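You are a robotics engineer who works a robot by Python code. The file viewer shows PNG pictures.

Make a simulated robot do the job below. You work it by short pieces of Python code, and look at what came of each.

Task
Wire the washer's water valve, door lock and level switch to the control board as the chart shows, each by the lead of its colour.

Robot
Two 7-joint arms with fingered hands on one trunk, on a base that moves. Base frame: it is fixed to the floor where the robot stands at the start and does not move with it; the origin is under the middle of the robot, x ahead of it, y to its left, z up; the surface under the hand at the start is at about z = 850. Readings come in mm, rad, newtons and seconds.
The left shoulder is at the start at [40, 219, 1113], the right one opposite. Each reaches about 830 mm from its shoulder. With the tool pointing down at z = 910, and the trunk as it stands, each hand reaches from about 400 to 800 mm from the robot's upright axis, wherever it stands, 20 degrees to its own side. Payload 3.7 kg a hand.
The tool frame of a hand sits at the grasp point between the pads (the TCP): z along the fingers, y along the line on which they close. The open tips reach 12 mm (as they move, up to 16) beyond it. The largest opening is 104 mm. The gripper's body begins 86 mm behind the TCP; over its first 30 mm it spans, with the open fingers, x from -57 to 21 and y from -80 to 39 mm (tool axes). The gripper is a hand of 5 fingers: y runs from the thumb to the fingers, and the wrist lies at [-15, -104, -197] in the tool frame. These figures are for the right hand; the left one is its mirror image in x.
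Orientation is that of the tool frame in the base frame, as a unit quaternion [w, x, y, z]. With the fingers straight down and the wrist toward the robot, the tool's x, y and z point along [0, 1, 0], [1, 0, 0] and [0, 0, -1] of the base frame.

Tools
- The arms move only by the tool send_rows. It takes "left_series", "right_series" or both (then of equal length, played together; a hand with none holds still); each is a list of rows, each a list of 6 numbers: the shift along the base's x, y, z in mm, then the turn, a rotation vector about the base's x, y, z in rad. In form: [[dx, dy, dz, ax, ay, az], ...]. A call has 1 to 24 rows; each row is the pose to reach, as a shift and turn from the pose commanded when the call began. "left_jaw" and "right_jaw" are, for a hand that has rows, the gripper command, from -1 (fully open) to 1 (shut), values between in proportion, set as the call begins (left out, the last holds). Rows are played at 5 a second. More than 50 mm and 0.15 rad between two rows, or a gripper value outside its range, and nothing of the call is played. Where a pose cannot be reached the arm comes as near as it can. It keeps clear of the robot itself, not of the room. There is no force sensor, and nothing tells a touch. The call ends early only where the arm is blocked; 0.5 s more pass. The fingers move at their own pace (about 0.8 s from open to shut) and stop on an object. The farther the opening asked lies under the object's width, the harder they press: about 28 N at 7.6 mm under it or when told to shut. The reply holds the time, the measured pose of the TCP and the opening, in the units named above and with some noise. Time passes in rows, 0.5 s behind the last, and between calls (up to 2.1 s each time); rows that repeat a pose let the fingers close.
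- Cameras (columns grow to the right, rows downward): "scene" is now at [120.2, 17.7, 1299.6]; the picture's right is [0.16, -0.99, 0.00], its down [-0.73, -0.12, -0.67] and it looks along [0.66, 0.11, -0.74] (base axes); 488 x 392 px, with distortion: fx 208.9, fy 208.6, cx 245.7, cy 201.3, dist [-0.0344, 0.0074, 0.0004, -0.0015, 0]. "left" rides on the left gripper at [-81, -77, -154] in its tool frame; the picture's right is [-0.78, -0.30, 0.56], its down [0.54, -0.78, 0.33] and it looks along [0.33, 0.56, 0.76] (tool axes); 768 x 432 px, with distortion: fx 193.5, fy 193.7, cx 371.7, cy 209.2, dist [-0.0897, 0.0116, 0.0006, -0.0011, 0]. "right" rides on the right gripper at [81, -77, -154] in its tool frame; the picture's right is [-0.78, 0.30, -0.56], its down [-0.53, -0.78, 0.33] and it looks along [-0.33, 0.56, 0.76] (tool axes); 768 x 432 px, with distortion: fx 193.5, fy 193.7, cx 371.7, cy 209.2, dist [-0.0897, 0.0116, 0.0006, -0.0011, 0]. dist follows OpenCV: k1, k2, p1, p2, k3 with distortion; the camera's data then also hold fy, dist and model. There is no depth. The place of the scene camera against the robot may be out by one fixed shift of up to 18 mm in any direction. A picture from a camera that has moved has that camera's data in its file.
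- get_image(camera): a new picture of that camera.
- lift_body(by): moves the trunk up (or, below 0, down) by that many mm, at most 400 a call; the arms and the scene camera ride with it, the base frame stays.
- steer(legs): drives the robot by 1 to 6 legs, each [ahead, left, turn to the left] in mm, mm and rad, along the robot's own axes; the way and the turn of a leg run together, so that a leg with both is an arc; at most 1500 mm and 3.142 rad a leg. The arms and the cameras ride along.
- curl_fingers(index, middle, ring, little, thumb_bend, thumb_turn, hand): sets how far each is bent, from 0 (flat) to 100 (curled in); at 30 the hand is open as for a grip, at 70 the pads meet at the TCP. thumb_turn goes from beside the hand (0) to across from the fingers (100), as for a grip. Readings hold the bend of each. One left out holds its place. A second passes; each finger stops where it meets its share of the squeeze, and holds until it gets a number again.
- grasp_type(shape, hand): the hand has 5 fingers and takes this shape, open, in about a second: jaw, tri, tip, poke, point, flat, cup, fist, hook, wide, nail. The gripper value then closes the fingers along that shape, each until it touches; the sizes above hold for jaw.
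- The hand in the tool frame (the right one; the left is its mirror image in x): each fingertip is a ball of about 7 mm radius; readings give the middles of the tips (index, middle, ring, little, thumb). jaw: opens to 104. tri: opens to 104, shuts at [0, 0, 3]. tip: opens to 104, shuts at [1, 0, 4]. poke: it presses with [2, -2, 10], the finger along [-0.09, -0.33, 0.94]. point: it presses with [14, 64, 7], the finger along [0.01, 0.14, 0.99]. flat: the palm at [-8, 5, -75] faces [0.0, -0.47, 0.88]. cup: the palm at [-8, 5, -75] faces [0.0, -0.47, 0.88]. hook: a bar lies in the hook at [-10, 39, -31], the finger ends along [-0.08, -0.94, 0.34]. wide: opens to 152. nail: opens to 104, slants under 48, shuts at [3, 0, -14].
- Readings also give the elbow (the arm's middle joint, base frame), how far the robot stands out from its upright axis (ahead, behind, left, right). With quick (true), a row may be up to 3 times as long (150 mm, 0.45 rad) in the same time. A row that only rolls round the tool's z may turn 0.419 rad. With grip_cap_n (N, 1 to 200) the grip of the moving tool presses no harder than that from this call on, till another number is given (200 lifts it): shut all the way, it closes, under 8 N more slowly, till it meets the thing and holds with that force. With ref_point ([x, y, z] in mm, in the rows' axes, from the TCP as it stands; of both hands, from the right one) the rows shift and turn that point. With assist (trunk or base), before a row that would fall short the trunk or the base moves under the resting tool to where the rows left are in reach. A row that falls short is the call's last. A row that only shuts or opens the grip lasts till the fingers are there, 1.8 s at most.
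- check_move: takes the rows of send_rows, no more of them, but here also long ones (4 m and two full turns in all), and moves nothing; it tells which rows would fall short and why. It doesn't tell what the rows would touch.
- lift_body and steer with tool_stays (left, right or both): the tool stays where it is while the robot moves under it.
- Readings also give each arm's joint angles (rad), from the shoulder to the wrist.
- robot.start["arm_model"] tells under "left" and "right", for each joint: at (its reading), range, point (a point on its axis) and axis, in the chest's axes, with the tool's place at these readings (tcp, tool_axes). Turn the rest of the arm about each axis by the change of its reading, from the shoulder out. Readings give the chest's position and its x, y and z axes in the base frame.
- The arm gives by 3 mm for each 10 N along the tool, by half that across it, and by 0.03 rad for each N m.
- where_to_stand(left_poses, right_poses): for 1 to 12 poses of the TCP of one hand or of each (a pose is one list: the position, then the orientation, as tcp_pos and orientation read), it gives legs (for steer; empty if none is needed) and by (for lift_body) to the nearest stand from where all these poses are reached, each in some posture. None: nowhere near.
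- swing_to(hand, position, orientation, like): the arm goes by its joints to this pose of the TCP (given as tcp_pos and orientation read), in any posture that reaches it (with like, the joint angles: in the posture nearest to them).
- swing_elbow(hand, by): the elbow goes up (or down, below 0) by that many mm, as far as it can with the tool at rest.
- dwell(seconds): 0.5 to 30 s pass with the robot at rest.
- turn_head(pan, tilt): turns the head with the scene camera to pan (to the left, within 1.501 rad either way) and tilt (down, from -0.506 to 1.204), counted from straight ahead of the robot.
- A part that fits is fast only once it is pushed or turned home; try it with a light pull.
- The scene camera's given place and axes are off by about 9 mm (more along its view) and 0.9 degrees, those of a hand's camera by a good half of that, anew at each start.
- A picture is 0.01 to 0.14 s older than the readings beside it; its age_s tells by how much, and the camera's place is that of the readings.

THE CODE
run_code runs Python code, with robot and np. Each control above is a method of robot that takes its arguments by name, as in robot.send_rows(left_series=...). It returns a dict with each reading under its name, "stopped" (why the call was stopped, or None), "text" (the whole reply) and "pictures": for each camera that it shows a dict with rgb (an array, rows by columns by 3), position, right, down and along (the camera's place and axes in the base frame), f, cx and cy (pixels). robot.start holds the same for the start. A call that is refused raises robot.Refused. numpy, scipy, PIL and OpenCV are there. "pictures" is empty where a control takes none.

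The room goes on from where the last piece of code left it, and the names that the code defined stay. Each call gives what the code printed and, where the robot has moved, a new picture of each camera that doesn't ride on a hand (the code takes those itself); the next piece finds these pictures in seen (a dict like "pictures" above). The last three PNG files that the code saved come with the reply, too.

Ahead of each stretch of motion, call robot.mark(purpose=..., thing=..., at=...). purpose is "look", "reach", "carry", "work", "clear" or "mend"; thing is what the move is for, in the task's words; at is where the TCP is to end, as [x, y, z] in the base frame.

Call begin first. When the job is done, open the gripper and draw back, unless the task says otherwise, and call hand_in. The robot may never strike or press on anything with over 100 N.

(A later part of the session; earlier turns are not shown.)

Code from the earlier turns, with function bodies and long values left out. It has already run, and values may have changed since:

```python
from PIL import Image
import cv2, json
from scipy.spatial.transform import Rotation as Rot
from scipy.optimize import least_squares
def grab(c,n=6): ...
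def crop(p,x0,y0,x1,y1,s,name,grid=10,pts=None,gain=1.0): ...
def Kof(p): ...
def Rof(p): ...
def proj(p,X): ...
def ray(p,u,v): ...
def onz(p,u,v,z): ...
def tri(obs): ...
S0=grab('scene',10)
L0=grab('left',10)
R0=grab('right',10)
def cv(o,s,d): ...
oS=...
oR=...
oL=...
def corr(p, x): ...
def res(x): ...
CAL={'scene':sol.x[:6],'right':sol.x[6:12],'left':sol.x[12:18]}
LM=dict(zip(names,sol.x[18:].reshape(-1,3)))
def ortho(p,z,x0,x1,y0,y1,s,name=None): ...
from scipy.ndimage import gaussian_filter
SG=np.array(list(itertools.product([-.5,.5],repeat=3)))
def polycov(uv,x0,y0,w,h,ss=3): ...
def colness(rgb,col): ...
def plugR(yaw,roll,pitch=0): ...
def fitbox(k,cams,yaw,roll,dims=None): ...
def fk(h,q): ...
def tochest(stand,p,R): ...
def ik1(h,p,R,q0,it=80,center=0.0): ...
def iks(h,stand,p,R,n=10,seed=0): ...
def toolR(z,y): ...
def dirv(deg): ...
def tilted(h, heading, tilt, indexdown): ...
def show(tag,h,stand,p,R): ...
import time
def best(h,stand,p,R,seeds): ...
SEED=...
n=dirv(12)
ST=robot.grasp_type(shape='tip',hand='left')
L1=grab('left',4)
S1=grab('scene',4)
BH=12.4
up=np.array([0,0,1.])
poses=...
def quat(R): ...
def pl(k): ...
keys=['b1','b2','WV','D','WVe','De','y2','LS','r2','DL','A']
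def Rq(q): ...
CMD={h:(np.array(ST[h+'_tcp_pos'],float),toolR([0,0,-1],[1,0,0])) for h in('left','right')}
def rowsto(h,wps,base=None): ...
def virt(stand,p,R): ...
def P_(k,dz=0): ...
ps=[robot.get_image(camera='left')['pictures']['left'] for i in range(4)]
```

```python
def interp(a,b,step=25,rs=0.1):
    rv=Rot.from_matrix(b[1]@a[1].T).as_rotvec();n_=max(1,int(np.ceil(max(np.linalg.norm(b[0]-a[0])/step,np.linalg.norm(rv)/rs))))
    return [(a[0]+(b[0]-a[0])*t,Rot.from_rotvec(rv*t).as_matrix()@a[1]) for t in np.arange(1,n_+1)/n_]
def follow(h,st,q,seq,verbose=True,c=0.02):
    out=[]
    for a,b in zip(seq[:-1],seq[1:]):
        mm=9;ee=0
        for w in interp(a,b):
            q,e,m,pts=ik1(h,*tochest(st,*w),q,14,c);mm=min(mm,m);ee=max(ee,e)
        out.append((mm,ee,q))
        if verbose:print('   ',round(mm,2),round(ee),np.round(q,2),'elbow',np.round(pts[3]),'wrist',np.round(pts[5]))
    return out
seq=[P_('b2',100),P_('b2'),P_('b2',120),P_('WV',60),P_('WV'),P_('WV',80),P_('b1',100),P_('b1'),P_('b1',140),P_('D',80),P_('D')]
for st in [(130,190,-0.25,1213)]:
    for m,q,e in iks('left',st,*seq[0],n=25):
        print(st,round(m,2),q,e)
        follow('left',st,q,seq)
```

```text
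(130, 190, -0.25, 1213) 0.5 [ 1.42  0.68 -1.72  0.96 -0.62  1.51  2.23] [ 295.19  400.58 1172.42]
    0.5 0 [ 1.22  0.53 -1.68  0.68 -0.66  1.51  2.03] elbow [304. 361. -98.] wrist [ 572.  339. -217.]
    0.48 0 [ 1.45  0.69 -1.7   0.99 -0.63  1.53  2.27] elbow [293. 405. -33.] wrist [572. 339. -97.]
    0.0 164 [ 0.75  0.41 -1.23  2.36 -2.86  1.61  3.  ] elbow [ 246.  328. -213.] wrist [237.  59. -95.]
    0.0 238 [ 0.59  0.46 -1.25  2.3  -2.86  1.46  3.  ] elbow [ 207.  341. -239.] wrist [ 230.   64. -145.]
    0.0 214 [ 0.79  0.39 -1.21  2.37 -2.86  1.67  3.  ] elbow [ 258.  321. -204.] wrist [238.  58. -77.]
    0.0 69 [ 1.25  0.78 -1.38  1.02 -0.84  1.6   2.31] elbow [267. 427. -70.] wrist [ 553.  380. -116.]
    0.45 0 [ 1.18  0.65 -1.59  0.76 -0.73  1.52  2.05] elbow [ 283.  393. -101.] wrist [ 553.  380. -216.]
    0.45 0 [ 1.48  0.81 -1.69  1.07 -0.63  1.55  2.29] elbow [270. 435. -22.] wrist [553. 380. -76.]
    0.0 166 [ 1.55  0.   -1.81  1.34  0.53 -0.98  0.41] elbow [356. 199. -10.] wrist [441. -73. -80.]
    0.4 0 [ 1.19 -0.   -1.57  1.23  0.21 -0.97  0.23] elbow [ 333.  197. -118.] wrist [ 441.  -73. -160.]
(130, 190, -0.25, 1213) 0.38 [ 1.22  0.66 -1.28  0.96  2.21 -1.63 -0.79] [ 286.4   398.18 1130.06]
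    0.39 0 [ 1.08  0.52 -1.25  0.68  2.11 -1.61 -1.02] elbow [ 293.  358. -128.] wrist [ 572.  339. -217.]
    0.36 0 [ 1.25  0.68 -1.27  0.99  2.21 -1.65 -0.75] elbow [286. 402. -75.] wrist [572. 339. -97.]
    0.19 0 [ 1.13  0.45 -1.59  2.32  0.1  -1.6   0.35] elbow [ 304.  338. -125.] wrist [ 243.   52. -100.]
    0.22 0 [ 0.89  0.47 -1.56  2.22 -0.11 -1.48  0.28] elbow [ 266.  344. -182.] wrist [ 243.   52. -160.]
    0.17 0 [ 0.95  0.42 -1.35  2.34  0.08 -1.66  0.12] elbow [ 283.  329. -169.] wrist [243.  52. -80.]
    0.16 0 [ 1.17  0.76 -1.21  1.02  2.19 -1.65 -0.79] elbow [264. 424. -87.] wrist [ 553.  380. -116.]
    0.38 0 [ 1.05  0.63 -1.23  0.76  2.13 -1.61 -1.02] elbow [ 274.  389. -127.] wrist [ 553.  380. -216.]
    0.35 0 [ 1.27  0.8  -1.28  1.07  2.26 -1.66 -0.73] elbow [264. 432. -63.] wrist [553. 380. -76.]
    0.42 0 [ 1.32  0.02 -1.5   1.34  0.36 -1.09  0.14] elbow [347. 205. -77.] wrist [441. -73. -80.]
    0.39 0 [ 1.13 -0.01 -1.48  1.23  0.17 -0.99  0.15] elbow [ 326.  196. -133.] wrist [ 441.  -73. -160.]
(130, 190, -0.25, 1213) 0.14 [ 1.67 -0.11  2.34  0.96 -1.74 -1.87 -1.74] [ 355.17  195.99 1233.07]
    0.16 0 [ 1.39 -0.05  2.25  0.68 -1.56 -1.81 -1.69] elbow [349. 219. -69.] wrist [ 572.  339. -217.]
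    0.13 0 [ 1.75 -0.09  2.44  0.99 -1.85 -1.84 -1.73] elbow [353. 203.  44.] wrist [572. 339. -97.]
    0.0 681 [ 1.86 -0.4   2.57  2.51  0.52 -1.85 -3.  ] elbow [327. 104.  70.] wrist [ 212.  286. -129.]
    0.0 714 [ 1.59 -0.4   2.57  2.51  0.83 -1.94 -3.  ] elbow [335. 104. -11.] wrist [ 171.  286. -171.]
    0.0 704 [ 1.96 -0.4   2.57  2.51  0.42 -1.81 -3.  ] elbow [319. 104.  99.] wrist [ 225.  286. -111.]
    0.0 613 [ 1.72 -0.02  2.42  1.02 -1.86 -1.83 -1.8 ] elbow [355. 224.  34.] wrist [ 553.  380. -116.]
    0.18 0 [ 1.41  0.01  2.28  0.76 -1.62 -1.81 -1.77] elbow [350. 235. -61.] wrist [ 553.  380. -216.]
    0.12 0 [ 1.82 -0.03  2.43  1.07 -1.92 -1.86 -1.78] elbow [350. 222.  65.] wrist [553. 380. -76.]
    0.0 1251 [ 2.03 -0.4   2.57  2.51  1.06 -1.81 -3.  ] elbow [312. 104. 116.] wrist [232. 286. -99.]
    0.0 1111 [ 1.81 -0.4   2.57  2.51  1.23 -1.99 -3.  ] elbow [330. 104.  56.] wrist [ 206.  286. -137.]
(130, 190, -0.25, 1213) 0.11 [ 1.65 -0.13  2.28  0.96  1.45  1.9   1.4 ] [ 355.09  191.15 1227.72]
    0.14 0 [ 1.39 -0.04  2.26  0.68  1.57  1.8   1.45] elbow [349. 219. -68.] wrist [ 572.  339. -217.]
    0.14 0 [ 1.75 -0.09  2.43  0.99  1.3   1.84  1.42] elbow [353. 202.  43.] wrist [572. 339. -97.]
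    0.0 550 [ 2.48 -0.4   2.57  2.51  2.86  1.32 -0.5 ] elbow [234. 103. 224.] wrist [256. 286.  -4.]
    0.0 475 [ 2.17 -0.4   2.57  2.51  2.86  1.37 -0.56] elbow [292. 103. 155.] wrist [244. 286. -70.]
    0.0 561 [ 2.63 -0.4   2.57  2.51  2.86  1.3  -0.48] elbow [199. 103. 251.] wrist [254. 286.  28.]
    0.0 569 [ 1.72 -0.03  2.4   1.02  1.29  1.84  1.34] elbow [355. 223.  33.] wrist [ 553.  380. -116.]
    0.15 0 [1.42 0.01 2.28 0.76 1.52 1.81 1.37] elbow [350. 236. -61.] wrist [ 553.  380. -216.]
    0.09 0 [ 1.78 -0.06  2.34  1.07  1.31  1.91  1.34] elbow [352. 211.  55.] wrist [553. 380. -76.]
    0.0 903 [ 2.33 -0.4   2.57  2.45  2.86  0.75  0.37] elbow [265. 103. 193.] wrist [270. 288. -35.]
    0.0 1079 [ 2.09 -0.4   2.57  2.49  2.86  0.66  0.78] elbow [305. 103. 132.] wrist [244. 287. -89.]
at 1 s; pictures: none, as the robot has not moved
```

```python
VIEWS={'S0':('scene',S0),'L0':('left',L0),'R0':('right',R0)}
def snap(tag,cs=('scene','left','right'),n=6):
    for c in cs:
        VIEWS[c[0].upper()+tag]=(c,grab(c,n))
def brief(r,hs=('left','right')):
    global ST;ST=r
    print('t',r['clock'],'stopped',r['stopped'],'base',r['robot x, y, heading'],'chest',r['chest position'])
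    for h in hs:print(h,r[h+'_tcp_pos'],r[h+'_orientation'],'w',r[h+'_gripper_width'],'q',r[h+'_joint angles'],'tips',r[h+'_fingertips'][0],r[h+'_fingertips'][4])
robot.mark(purpose='reach',thing='blue lead',at=[633,268,980])
brief(robot.lift_body(by=100));snap('2')
brief(robot.steer(legs=[[105,203,-0.247]]));snap('3')
print(ST['text'])
crop(VIEWS['L3'][1],0,0,768,432,2,'a.png',grid=50);crop(VIEWS['R3'][1],0,0,768,432,2,'b.png',grid=50);crop(VIEWS['S3'][1],0,0,488,392,3,'c.png',grid=50);
```

```text
t 2.7 stopped None base [0.9, 2.3, -0.003] chest [3.0, 1.1, 1211.2]
left [456.8, 348.3, 1274.7] [0.0, 0.707, 0.708, -0.002] w 104.0 q [-0.22, 2.142, 0.67, 1.717, 1.901, -1.26, 0.501] tips [-0.1, 57.8, 2.7] [0.7, -60.0, 1.8]
right [426.0, -20.5, 1231.4] [0.0, 0.707, 0.707, -0.002] w 103.6 q [2.302, 0.4, -1.649, 1.85, -1.506, 1.508, -1.696] tips [6.3, 57.9, 3.0] [0.1, -57.8, 2.0]
t 5.0 stopped None base [130.7, 189.6, -0.239] chest [134.9, 192.3, 1211.7]
left [661.0, 417.5, 1274.6] [-0.001, 0.788, 0.616, -0.004] w 104.0 q [-0.223, 2.143, 0.672, 1.714, 1.902, -1.26, 0.499] tips [-0.1, 57.8, 2.7] [0.7, -60.0, 1.8]
right [541.0, 68.6, 1232.8] [0.001, 0.788, 0.616, -0.003] w 103.6 q [2.302, 0.396, -1.649, 1.847, -1.506, 1.508, -1.698] tips [6.3, 57.9, 3.0] [0.1, -57.8, 2.0]
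clock: 5.0
left_tcp_pos: [661.0, 417.5, 1274.6]
left_orientation: [-0.001, 0.788, 0.616, -0.004]
left_gripper_width: 104.0
left_shape: tip
left_bend: [30.0, 93.0, 95.0, 96.0, 30.0, 97.0]
left_fingertips: [[-0.1, 57.8, 2.7], [9.0, -4.0, -46.5], [24.2, -6.9, -55.0], [35.5, -8.5, -60.7], [0.7, -60.0, 1.8]]
left_joint angles: [-0.223, 2.143, 0.672, 1.714, 1.902, -1.26, 0.499]
left_elbow: [336.5, 631.6, 1386.3]
right_tcp_pos: [541.0, 68.6, 1232.8]
right_orientation: [0.001, 0.788, 0.616, -0.003]
right_gripper_width: 103.6
right_shape: jaw
right_bend: [30.0, 30.0, 30.0, 30.0, 30.0, 97.0]
right_fingertips: [[6.3, 57.9, 3.0], [-10.9, 58.9, 3.8], [-28.0, 59.6, -0.6], [-42.7, 56.6, -19.3], [0.1, -57.8, 2.0]]
right_joint angles: [2.302, 0.396, -1.649, 1.847, -1.506, 1.508, -1.698]
right_elbow: [311.8, -188.2, 1409.1]
trunk travel left (down, up): [-449.0, 22.0]
robot x, y, heading: [130.7, 189.6, -0.239]
stands out: [525.0, 307.0, 559.0, 378.0]
chest position: [134.9, 192.3, 1211.7]
chest axes: [[0.97, -0.243, -0.0026], [0.2429, 0.97, -0.0027], [0.0032, 0.0019, 1.0]]
head pan, tilt: [0.161, 0.831]
at 5 s; pictures: scene, a.png, b.png, c.png
```

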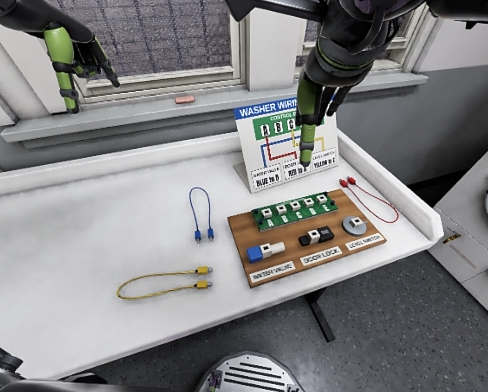

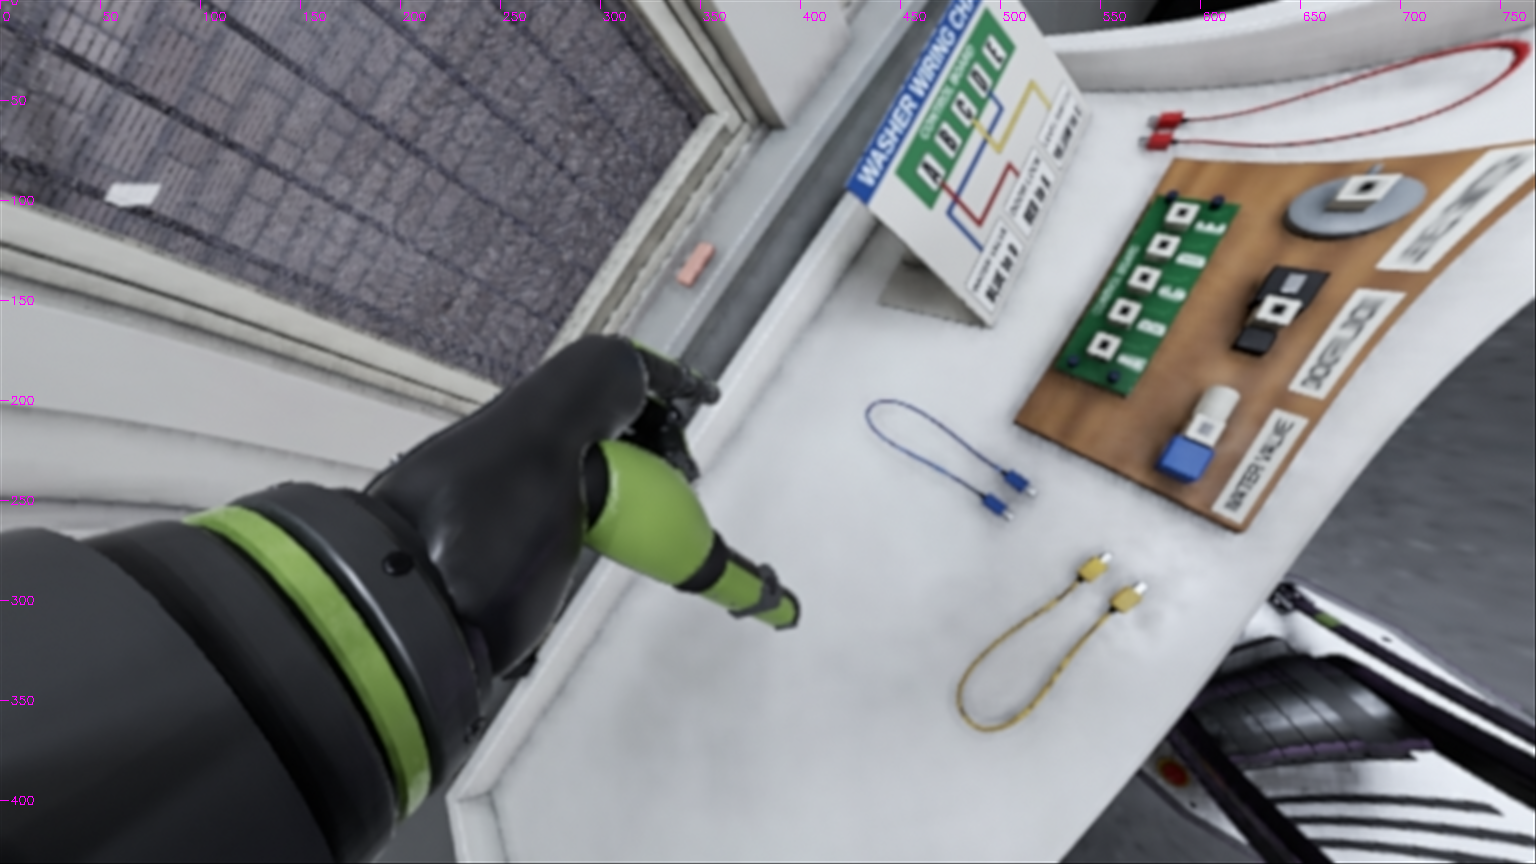

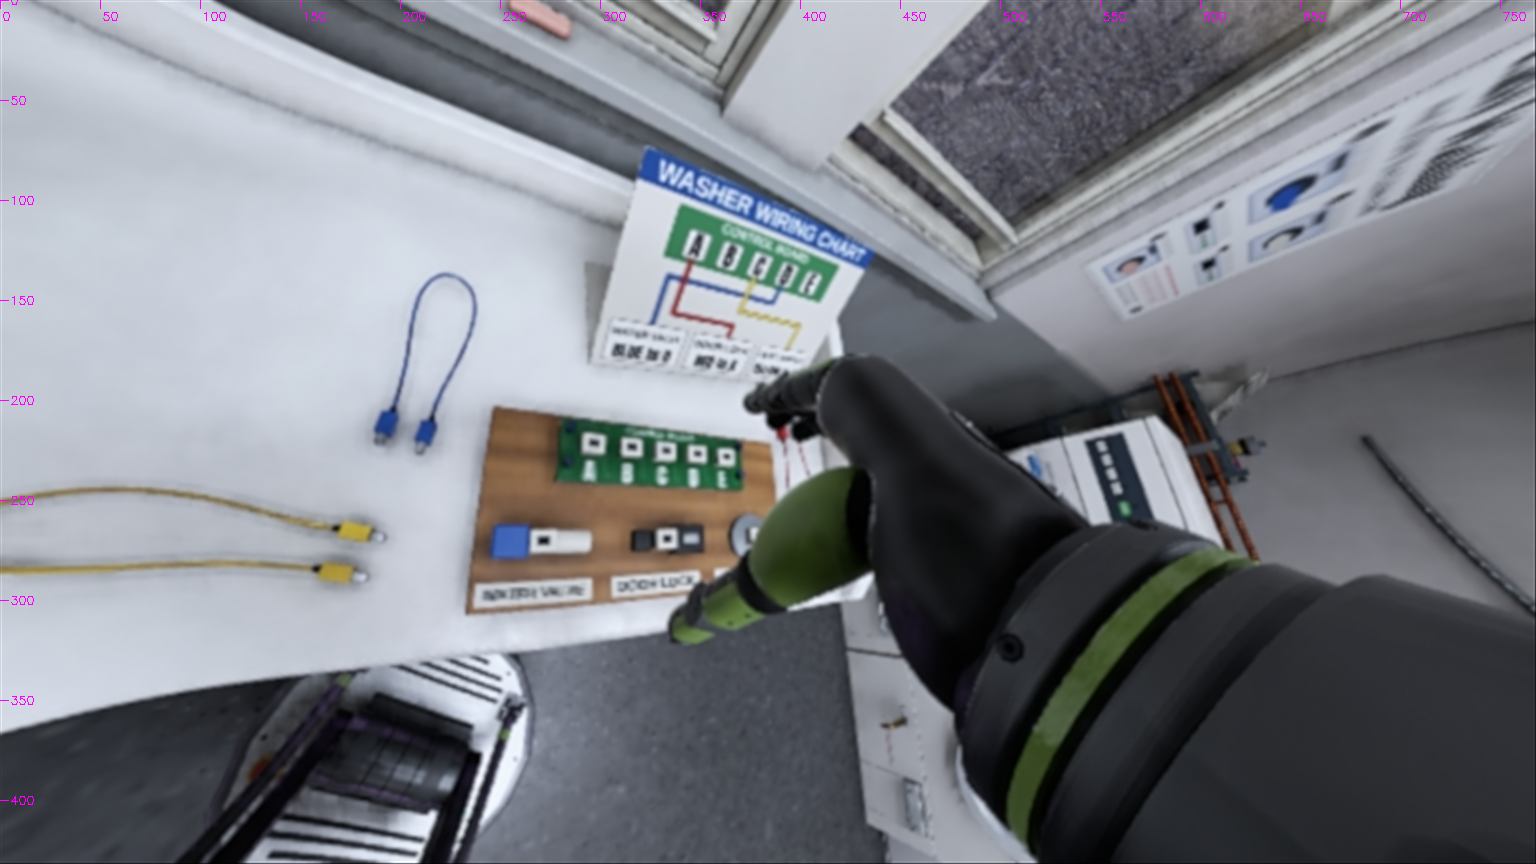

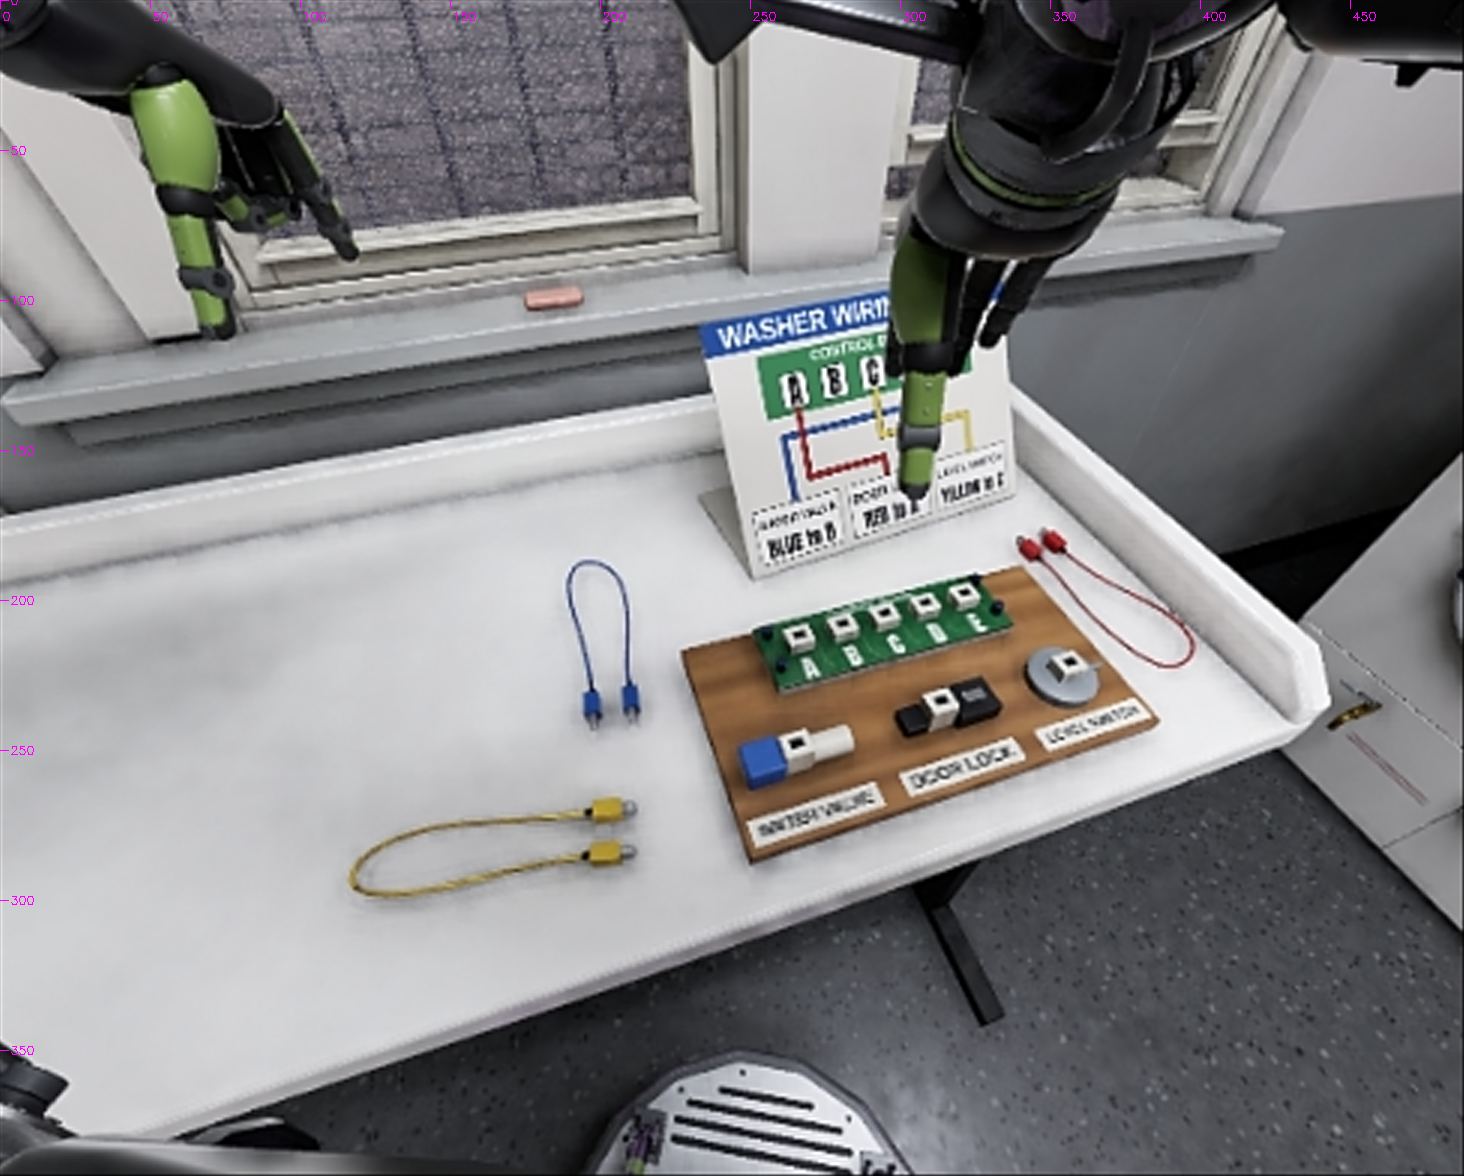

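```python
Rp=tilted('left',183,40,False)
pp=LM['b2']+[0,0,85]
robot.mark(purpose='reach',thing='blue lead',at=[float(v) for v in pp])
r=robot.swing_to(hand='left',position=[float(v) for v in pp],orientation=[float(v) for v in quat(Rp)],like=[1.22,0.66,-1.28,0.96,2.21,-1.63,-0.79])
brief(r);CMD['left']=(pp,Rp);snap('4')
p=VIEWS['L4'][1];crop(p,0,0,768,432,2,'a.png',grid=50)
u,v=proj(corr(p,CAL['left']),(LM['b1']+LM['b2'])/2)[0];crop(p,int(u)-45,int(v)-40,int(u)+45,int(v)+40,13,'b.png');
```

```text
t 9.1 stopped None base [130.7, 189.5, -0.239] chest [134.4, 189.2, 1211.2]
left [633.4, 268.2, 940.5] [0.011, 0.939, 0.025, -0.343] w 104.0 q [1.166, 0.67, -1.213, 0.998, 2.161, -1.613, -0.768] tips [-0.1, 57.8, 2.7] [0.7, -60.0, 1.8]
right [540.5, 67.4, 1233.4] [0.0, 0.788, 0.615, -0.001] w 103.6 q [2.302, 0.396, -1.642, 1.848, -1.506, 1.513, -1.695] tips [6.3, 57.9, 3.0] [0.1, -57.8, 2.0]
at 9 s; pictures: scene, a.png, b.png
```

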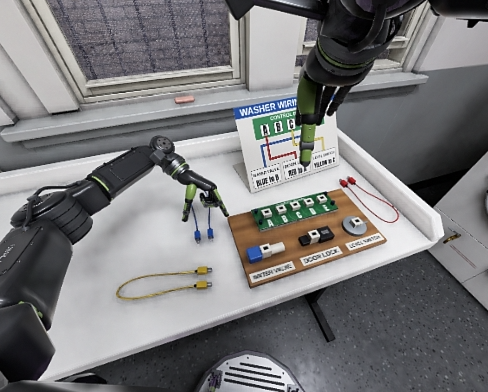

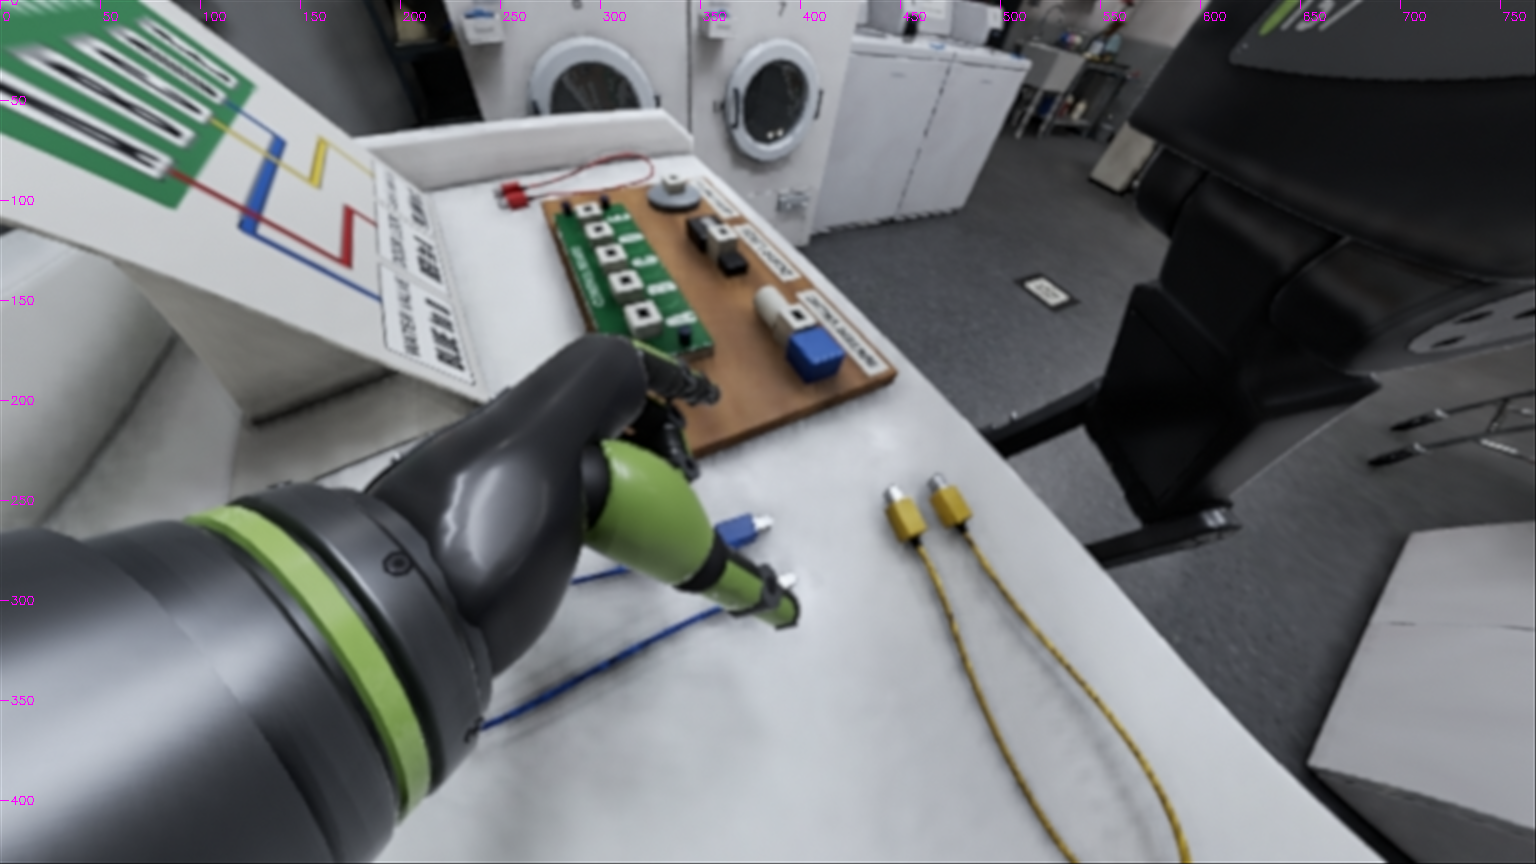

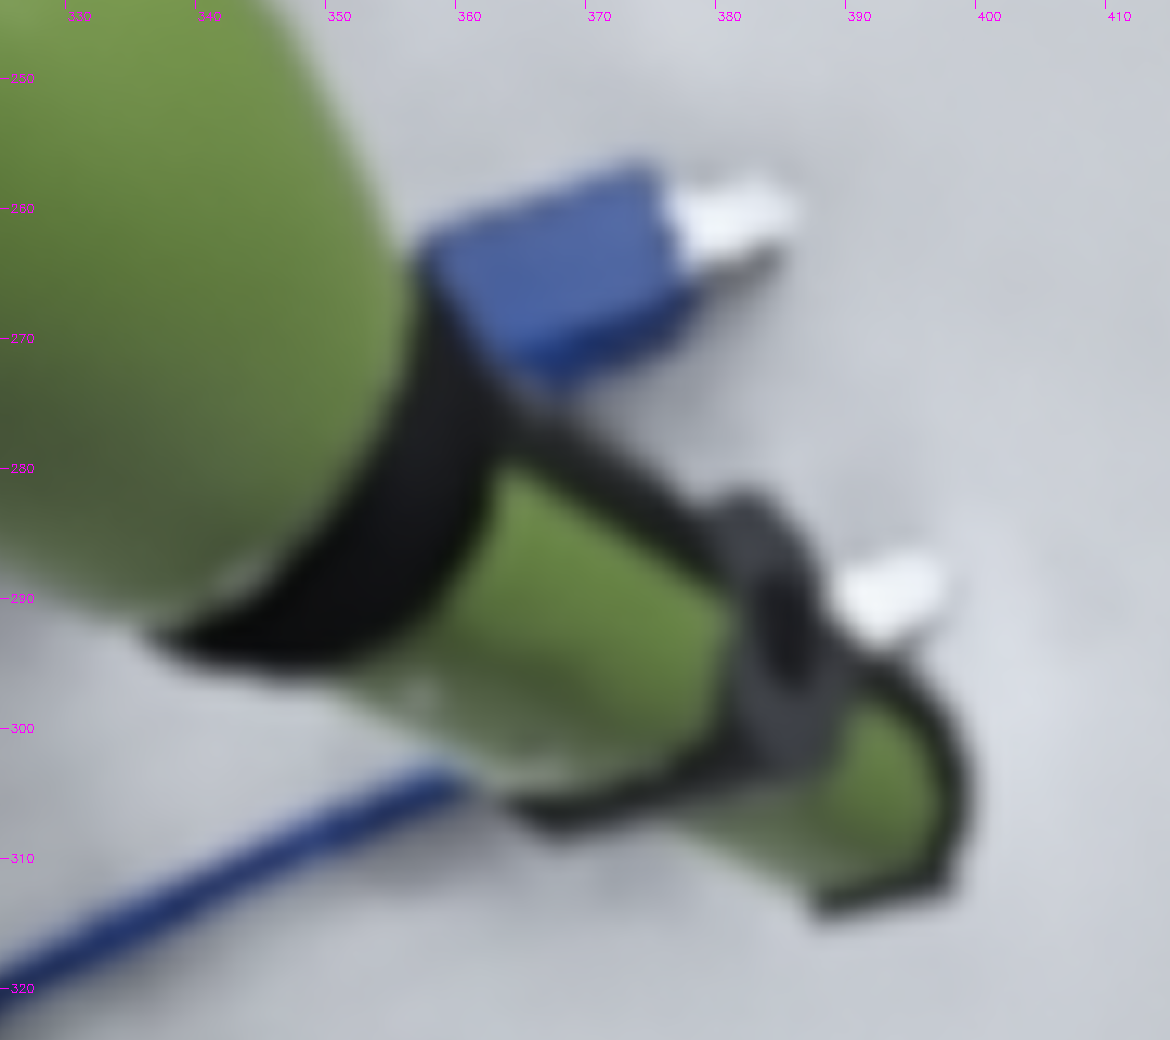

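```python
SOCK=['A','B','C','D','E','WV','DL','LS']
def cam(tag):
    c,p=VIEWS[tag];return corr(p,CAL[c]+DV.get(tag,0))
DV={}
def holecentre(p,X,search=True):
    # darkness centroid in the rectified socket top
    c=np.array(X,float);ex=dirv(BH);ey=dirv(BH+90);g=p['rgb'].mean(2).astype(np.float32)
    t=np.arange(-12,12.01,.25);U,V=np.meshgrid(t,t)
    for it in range(12):
        uv=proj(p,c+U.reshape(-1,1)*ex+V.reshape(-1,1)*ey).reshape(*U.shape,2).astype(np.float32)
        if uv.min()<2 or uv[...,0].max()>g.shape[1]-3 or uv[...,1].max()>g.shape[0]-3:return None
        a=cv2.remap(g,uv[...,0],uv[...,1],cv2.INTER_CUBIC)
        m=(np.abs(U)<8.5)&(np.abs(V)<9.5);hi=np.percentile(a[m],92);lo=a[m].min()
        w=np.clip(hi-0.3*(hi-lo)-a,0,None)*m
        d=np.array([(w*U).sum(),(w*V).sum()])/w.sum();c=c+d[0]*ex+d[1]*ey
    ring=(np.maximum(np.abs(U)/8.5,np.abs(V)/9.5)>.9)&m
    return proj(p,c)[0],np.linalg.norm(c-X),lo,hi,np.percentile(a[ring],5),a
OBS={}
def detect(tags,skip=()):
    rows=[]
    for tag in tags:
        p=cam(tag);o={};row=[]
        for k in SOCK:
            r=holecentre(p,LM[k]) if (LM[k]-p['position'])@p['along']>30 and (tag,k) not in skip else None
            ok=r is not None and r[1]<7 and r[3]>130 and r[2]<0.62*r[3] and r[4]>0.55*r[3]
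            if ok:o[k]=r[0]
            im=np.zeros((97,97),np.uint8) if r is None else np.clip(r[5],0,255).astype(np.uint8)
            im=cv2.cvtColor(im,cv2.COLOR_GRAY2RGB);cv2.putText(im,tag+k,(2,10),0,.35,(0,255,0) if ok else (255,0,0));row.append(im)
        OBS[tag]=o;rows.append(np.hstack(row))
    return np.vstack(rows)
im=detect([t for t in VIEWS]);Image.fromarray(im).save('a.png')
p=VIEWS['L4'][1];crop(p,430,225,500,285,16,'b.png');crop(p,295,120,430,195,11,'c.png');
```

```text
at 9 s; pictures: a.png, b.png, c.png
```

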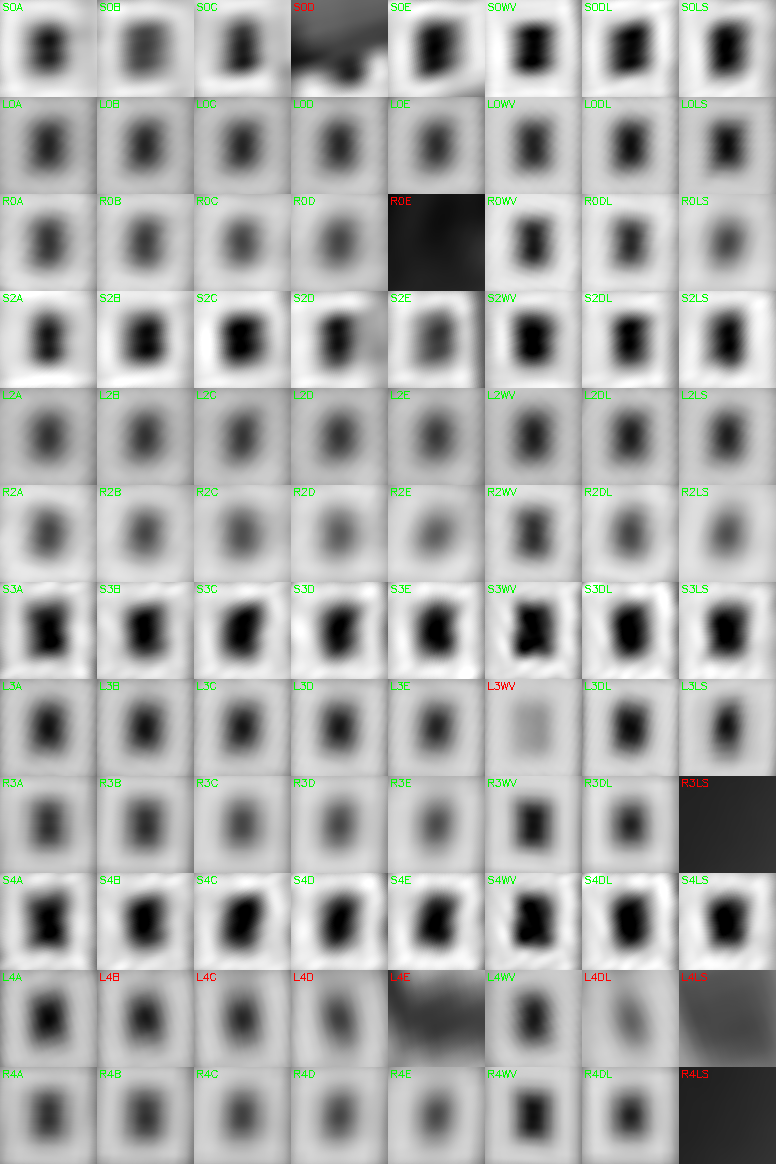

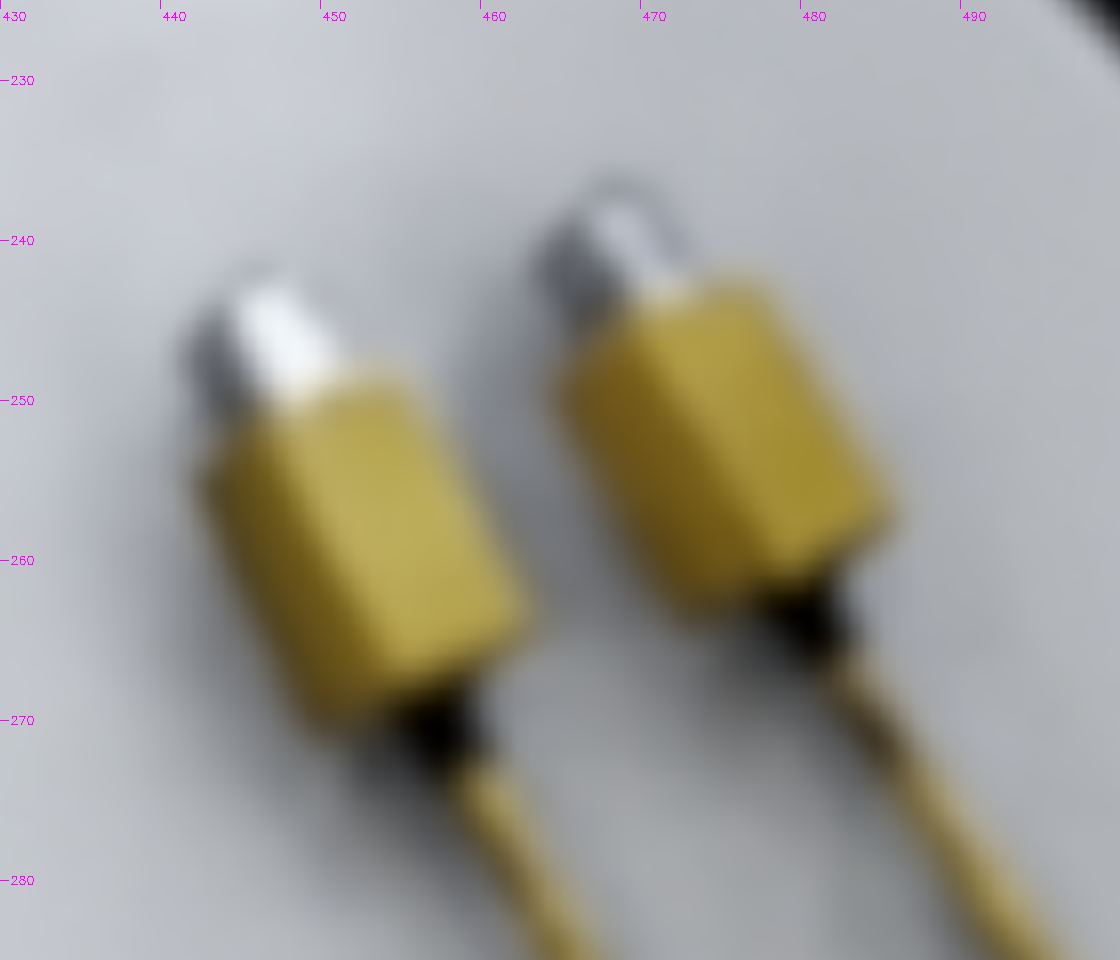

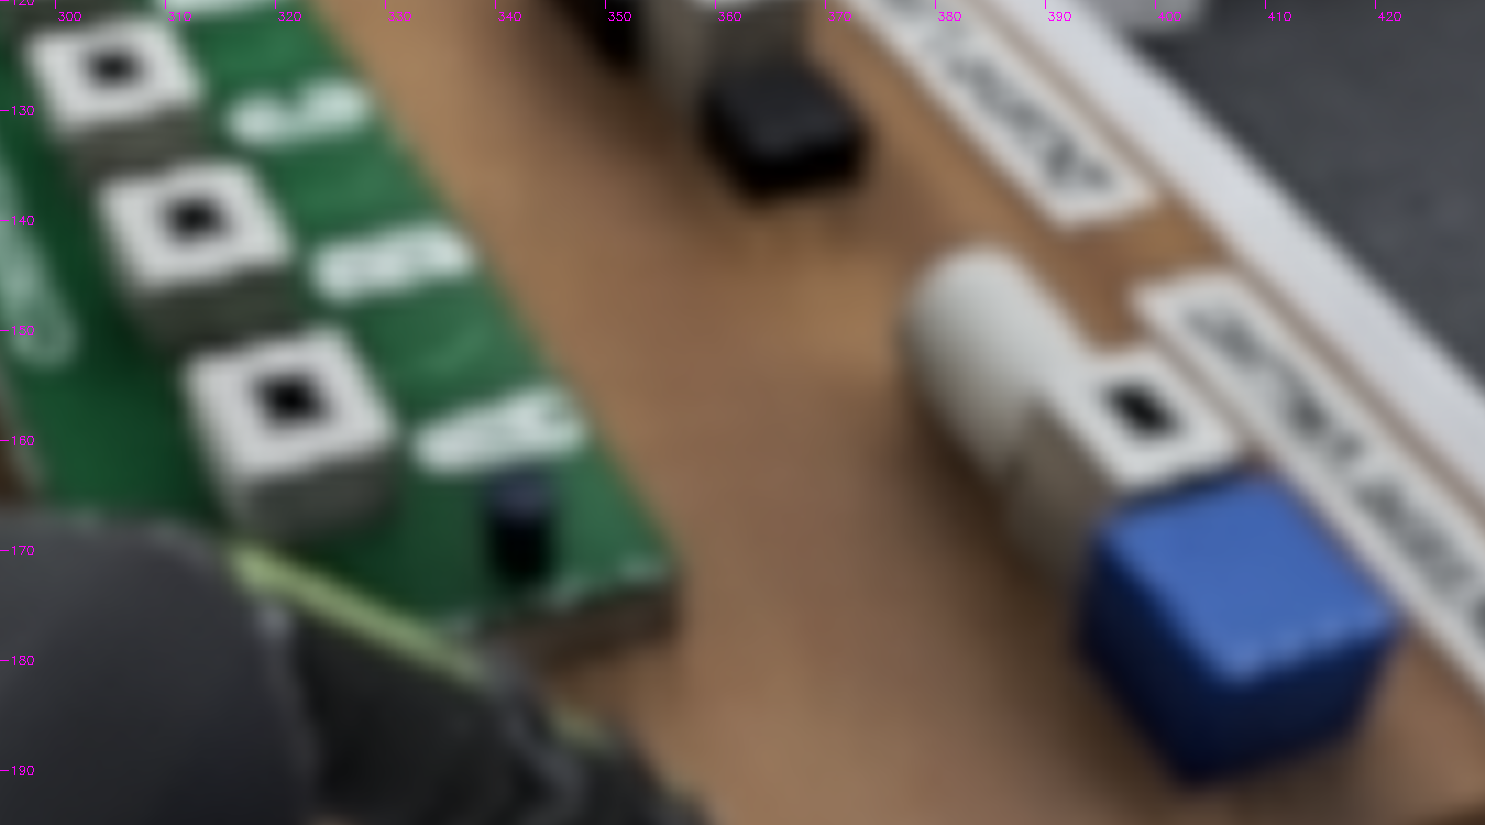

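```python
MAN={'S0':{k:oS[k] for k in('FL','NL','FR')},'R0':{k:oR[k] for k in('FL','NL')},'L0':{k:oL[k] for k in('FL','NL','FR')}}
def BA(tags=None,sv=(0.25,0.0008),verbose=True):
    global CAL,DV,LM
    tags=[t for t in (tags or VIEWS) if OBS.get(t)]
    cs=['scene','right','left'];nm=SOCK;nt=len(tags)
    def unpack(x):return dict(zip(cs,x[:18].reshape(3,6))),dict(zip(nm,x[18:42].reshape(-1,3))),dict(zip(tags,x[42:].reshape(-1,6)))
    def f(x):
        c,X,dv=unpack(x);r=[]
        for t in tags:
            cn,p=VIEWS[t];q=corr(p,c[cn]+dv[t]);o=OBS[t];ks=list(o)
            r+=list(((proj(q,[X[k] for k in ks])-[o[k] for k in ks])/(0.15 if cn=='scene' else 0.1)).ravel())
            r+=list(dv[t][:3]/sv[0])+list(dv[t][3:]/sv[1])
        for cn in cs:r+=list(c[cn][:3]/(10 if cn=='scene' else 3.5))+list(c[cn][3:]/(0.01 if cn=='scene' else 0.006))
        z=np.array([X[k][2] for k in 'ABCDE']);r+=list((z-z.mean())/0.1)
        for a,b,c_ in('ABC','BCD','CDE'):r+=list((X[a]+X[c_]-2*X[b])/0.15)
        return np.array(r)
    x0=np.r_[np.concatenate([CAL[c] for c in cs]),np.concatenate([LM[k] for k in nm]),np.concatenate([DV.get(t,np.zeros(6)) for t in tags])]
    s=least_squares(f,x0,x_scale='jac',loss='soft_l1',f_scale=1.5,max_nfev=40)
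    c,X,dv=unpack(s.x);CAL=c;LM.update(X);DV.update(dv)
    sd=np.sqrt(np.diag(np.linalg.inv(s.jac.T@s.jac)))
    if verbose:
        for i,k in enumerate(cs):print(k,CAL[k][:3],np.degrees(CAL[k][3:]),'sd',sd[6*i:6*i+3],np.degrees(sd[6*i+3:6*i+6]))
        for i,k in enumerate(nm):print(k,LM[k],sd[18+3*i:21+3*i])
        for t in tags:
            o=OBS[t];e=proj(cam(t),[LM[k] for k in o])-list(o.values());print(t,len(o),'rms',round(np.sqrt((e**2).mean()),2),DV[t][:3],DV[t][3:]*1000)
BA(verbose=False);im=detect(list(VIEWS));BA();Image.fromarray(im).save('a.png')
```

```text
scene [ -6.36   0.03 -11.05] [ 0.49 -0.17  0.49] sd [1.82 2.85 1.42] [0.15 0.16 0.09]
right [ 5.37 -1.    0.3 ] [ 0.16 -0.19 -0.44] sd [2.33 1.58 1.04] [0.13 0.14 0.1 ]
left [3.61 2.67 0.31] [-0.74  0.52  0.08] sd [1.05 2.31 1.51] [0.08 0.09 0.09]
A [663.35  85.19 900.31] [0.92 1.04 2.85]
B [674.26  36.45 900.31] [0.92 1.02 2.85]
C [685.13 -12.25 900.29] [0.94 1.02 2.85]
D [696.04 -60.94 900.28] [0.96 1.03 2.85]
E [ 706.95 -109.67  900.29] [0.99 1.07 2.85]
WV [535.21 107.65 900.1 ] [1.05 0.96 2.8 ]
DL [567.91 -38.62 900.3 ] [1.01 0.9  2.85]
LS [ 600.83 -185.35  899.94] [1.11 1.01 2.87]
S0 7 rms 0.07 [-0.05 -0.04  0.01] [ 0.23 -0.39 -0.27]
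L0 8 rms 0.07 [ 0.24 -0.1   0.16] [-0.11 -0.57 -0.02]
R0 7 rms 0.06 [ 0.08  0.11 -0.09] [-0.5   0.53 -0.11]
S2 8 rms 0.09 [ 0.02 -0.07  0.01] [0.43 0.17 0.1 ]
L2 8 rms 0.04 [ 0.01  0.22 -0.04] [-0.97  0.42  0.46]
R2 8 rms 0.05 [-0.09 -0.18 -0.04] [ 1.29 -0.81  0.28]
S3 8 rms 0.05 [ 0.11  0.11 -0.05] [-0.74  1.01  0.15]
L3 7 rms 0.05 [-0.21 -0.06 -0.07] [ 1.01  0.2  -0.65]
R3 7 rms 0.05 [0.04 0.12 0.07] [-0.73  0.17 -0.31]
S4 8 rms 0.03 [-0.08 -0.    0.02] [ 0.05 -0.67  0.06]
L4 7 rms 0.05 [-0.01 -0.02 -0.04] [-0.03  0.04  0.18]
R4 7 rms 0.05 [-0.01 -0.06  0.06] [ 0.26 -0.04  0.03]
at 9 s; pictures: a.png
```

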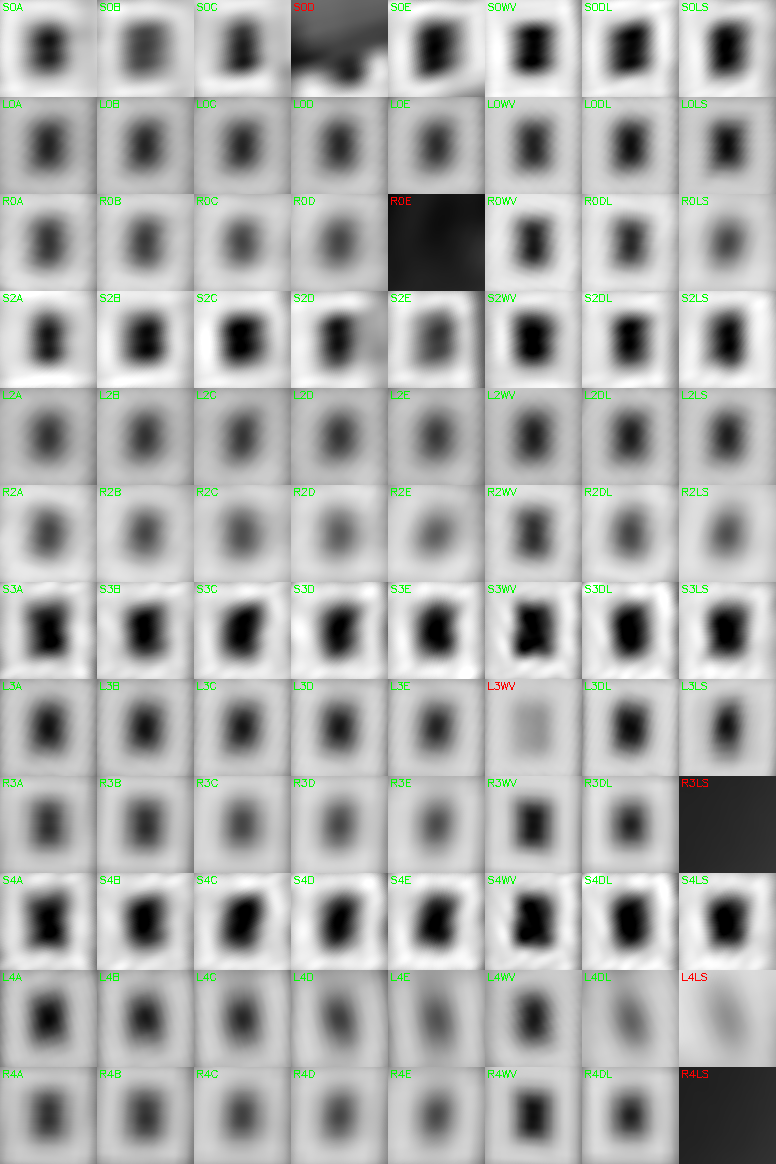

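```python
FACES=[([0,1,3,2],(-1,0,0)),([4,5,7,6],(1,0,0)),([0,1,5,4],(0,-1,0)),([2,3,7,6],(0,1,0)),([0,2,6,4],(0,0,-1)),([1,3,7,5],(0,0,1))]
def quadcov(uv,XX,YY,ss):
    a=0.5*np.sum(uv[:,0]*np.roll(uv[:,1],-1)-np.roll(uv[:,0],-1)*uv[:,1])
    if abs(a)<1e-4:return np.zeros_like(XX)
    sg=np.sign(a);cs=[]
    for i in range(4):
        e=uv[(i+1)%4]-uv[i];L=np.hypot(*e)+1e-9
        cs.append(np.clip(.5+sg*(e[0]*(YY-uv[i,1])-e[1]*(XX-uv[i,0]))/L*ss,0,1))
    return np.clip(cs[0]+cs[2]-1,0,1)*np.clip(cs[1]+cs[3]-1,0,1)
def plugparts(d):
    L,W,H,l,w,h=d[:6];c=3.0;t=1.5
    body=SG*[L,W,H]
    tip=SG*[l-c,w,h]+[L/2+(l-c)/2,0,0]
    nose=SG*[c,w,h]+[L/2+l-c/2,0,0];nose[4:,1]*=(w-2*t)/w;nose[4:,2]*=(h-2*t)/h
    boot=SG*[6,5.5,5.5]+[-L/2-3,0,0]
    cord=SG*[14,3.2,3.2]+[-L/2-13,0,0]
    return [cord,boot,body,tip,nose]
def layers(p,pos,R,d,box,sig,ss=2):
    x0,y0,w,h=box;XX,YY=np.meshgrid(x0+(np.arange(w*ss)+.5)/ss-.5,y0+(np.arange(h*ss)+.5)/ss-.5)
    cl=R.T@(p['position']-pos);parts=plugparts(d)
    order=np.argsort([max(V[:,0].min()-cl[0],cl[0]-V[:,0].max(),0) for V in parts])
    rem=np.ones_like(XX);out={}
    for i in order:
        V=parts[i];uv=proj(p,pos+V@R.T);tot=np.zeros_like(XX)
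        for j,(f,nn) in enumerate(FACES):
            nrm=np.cross(V[f[1]]-V[f[0]],V[f[3]]-V[f[0]]);nrm*=np.sign(nrm@nn)
            if nrm@(cl-V[f[0]])<=0:continue
            cv_=quadcov(uv[f],XX,YY,ss);key=(i,j) if i>=2 else (i,0)
            out[key]=out.get(key,0)+cv_*rem;tot+=cv_
        rem=rem*np.clip(1-tot,0,1)
    ks=sorted(out);A=[gaussian_filter(out[k].reshape(h,ss,w,ss).mean((1,3)),sig,mode='nearest') for k in ks]
    return ks,A
SIG={'scene':0.5,'left':0.85,'right':0.85}
def viewres(p,sig,pos,R,d,box,mask,ret=False):
    x0,y0,w,h=box;ks,A=layers(p,pos,R,d,box,sig)
    sil=np.clip(sum(A),0,1);bg=1-sil;gx,gy=np.meshgrid(np.linspace(-1,1,w),np.linspace(-1,1,h))
    sh=gaussian_filter(sil,w/12,mode='nearest')
    B=A+[bg,bg*gx,bg*gy,bg*sh,bg*sh*gx,bg*sh*gy]
    M=np.stack([b[mask] for b in B],1);Y=p['rgb'][y0:y0+h,x0:x0+w][mask]
    col=np.linalg.solve(M.T@M+0.02*np.eye(M.shape[1]),M.T@Y+0.02*np.r_[np.full((len(A)+1,3),110.),np.zeros((5,3))])
    if ret:return np.stack(B,-1)@col
    return (M@col-Y).ravel()/8
def mkview(p,cn,pos,R,d,occl=None,pad=3):
    V=np.vstack(plugparts(d)[1:]);uv=proj(p,pos+V@R.T)
    x0,y0=np.floor(uv.min(0)).astype(int)-pad-1;x1,y1=np.ceil(uv.max(0)).astype(int)+pad+2
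    if x0<0 or y0<0 or x1>p['rgb'].shape[1] or y1>p['rgb'].shape[0]:return None
    box=(x0,y0,x1-x0,y1-y0);m=cv2.dilate((polycov(uv,*box,ss=1)>0.1).astype(np.uint8),np.ones((2*pad+1,2*pad+1),np.uint8))>0
    if occl is not None:m&=~occl[y0:y1,x0:x1]
    return (p,SIG[cn],box,m)
def showfit(vs,pos,R,d,H=200):
    cols=[]
    for p,sig,box,m in vs:
        x0,y0,w,h=box;a=p['rgb'][y0:y0+h,x0:x0+w];b=viewres(p,sig,pos,R,d,box,m,True);b[~m]=a[~m]*.6
        s=H/max(w,h);t=np.zeros((2*H,H,3),np.uint8)
        for i,im in enumerate((a,b)):
            z=np.clip(cv2.resize(im.astype(np.float32),(int(w*s),int(h*s)),interpolation=cv2.INTER_CUBIC),0,255);t[i*H:i*H+z.shape[0],:z.shape[1]]=z
        cols.append(t)
    return np.hstack(cols)
def fitplug(tags,x0,free,occl={},its=2):
    x=np.array(x0,float);free=np.array(free)
    for it in range(its):
        vs=[mkview(cam(t),VIEWS[t][0],x[:3],plugR(x[3],x[4],x[5]),x[6:],occl.get(t)) for t in tags];vs=[v for v in vs if v]
        def f(z):
            y=x.copy();y[free]+=z*sc[free]
            return np.concatenate([viewres(p,s,y[:3],plugR(y[3],y[4],y[5]),y[6:],b,m) for p,s,b,m in vs])
        sc=np.r_[1,1,1,.05,.05,.05,np.ones(6)]
        def jac(z):
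            f0=f(z);return np.stack([(f(z+0.08*e)-f0)/0.08 for e in np.eye(len(z))],1)
        s=least_squares(f,np.zeros(len(free)),jac=jac,max_nfev=12,loss='soft_l1');x[free]+=s.x*sc[free]
    return x,np.sqrt(np.mean(s.fun**2))*8,vs
def pfmt(x):return f'pos {x[:3]} yaw/roll/pitch {np.degrees(x[3:6])} dims {x[6:]}'
t0=time.time();PL={};ims=[]
allf=[0,1,2,3,4,6,7,8,9,10,11]
for k,yaw in [('y1',-90),('y2',-90)]:
    x,e,vs=fitplug(['L4','L0','R0','L3','R3','S3','S0'],np.r_[LM[k]+[-2,0,2],np.radians(yaw),0,0,24,15,15,12,9,9],allf);PL[k]=x;print(k,pfmt(x),e,time.time()-t0)
    ims.append(showfit(vs,x[:3],plugR(*x[3:6]),x[6:]))
Image.fromarray(np.vstack(ims)).save('a.png')
```

```text
y1 pos [506.32 285.18 856.02] yaw/roll/pitch [-88.92   2.28   0.  ] dims [25.55 14.73 15.74 11.29  7.14 12.38] 9.554632338988405 21.365691661834717
y2 pos [466.24 284.89 855.6 ] yaw/roll/pitch [-89.21   3.06   0.  ] dims [25.6  14.87 16.14 11.26  6.39 11.96] 9.347364620550193 44.142658948898315
at 9 s; pictures: a.png
```

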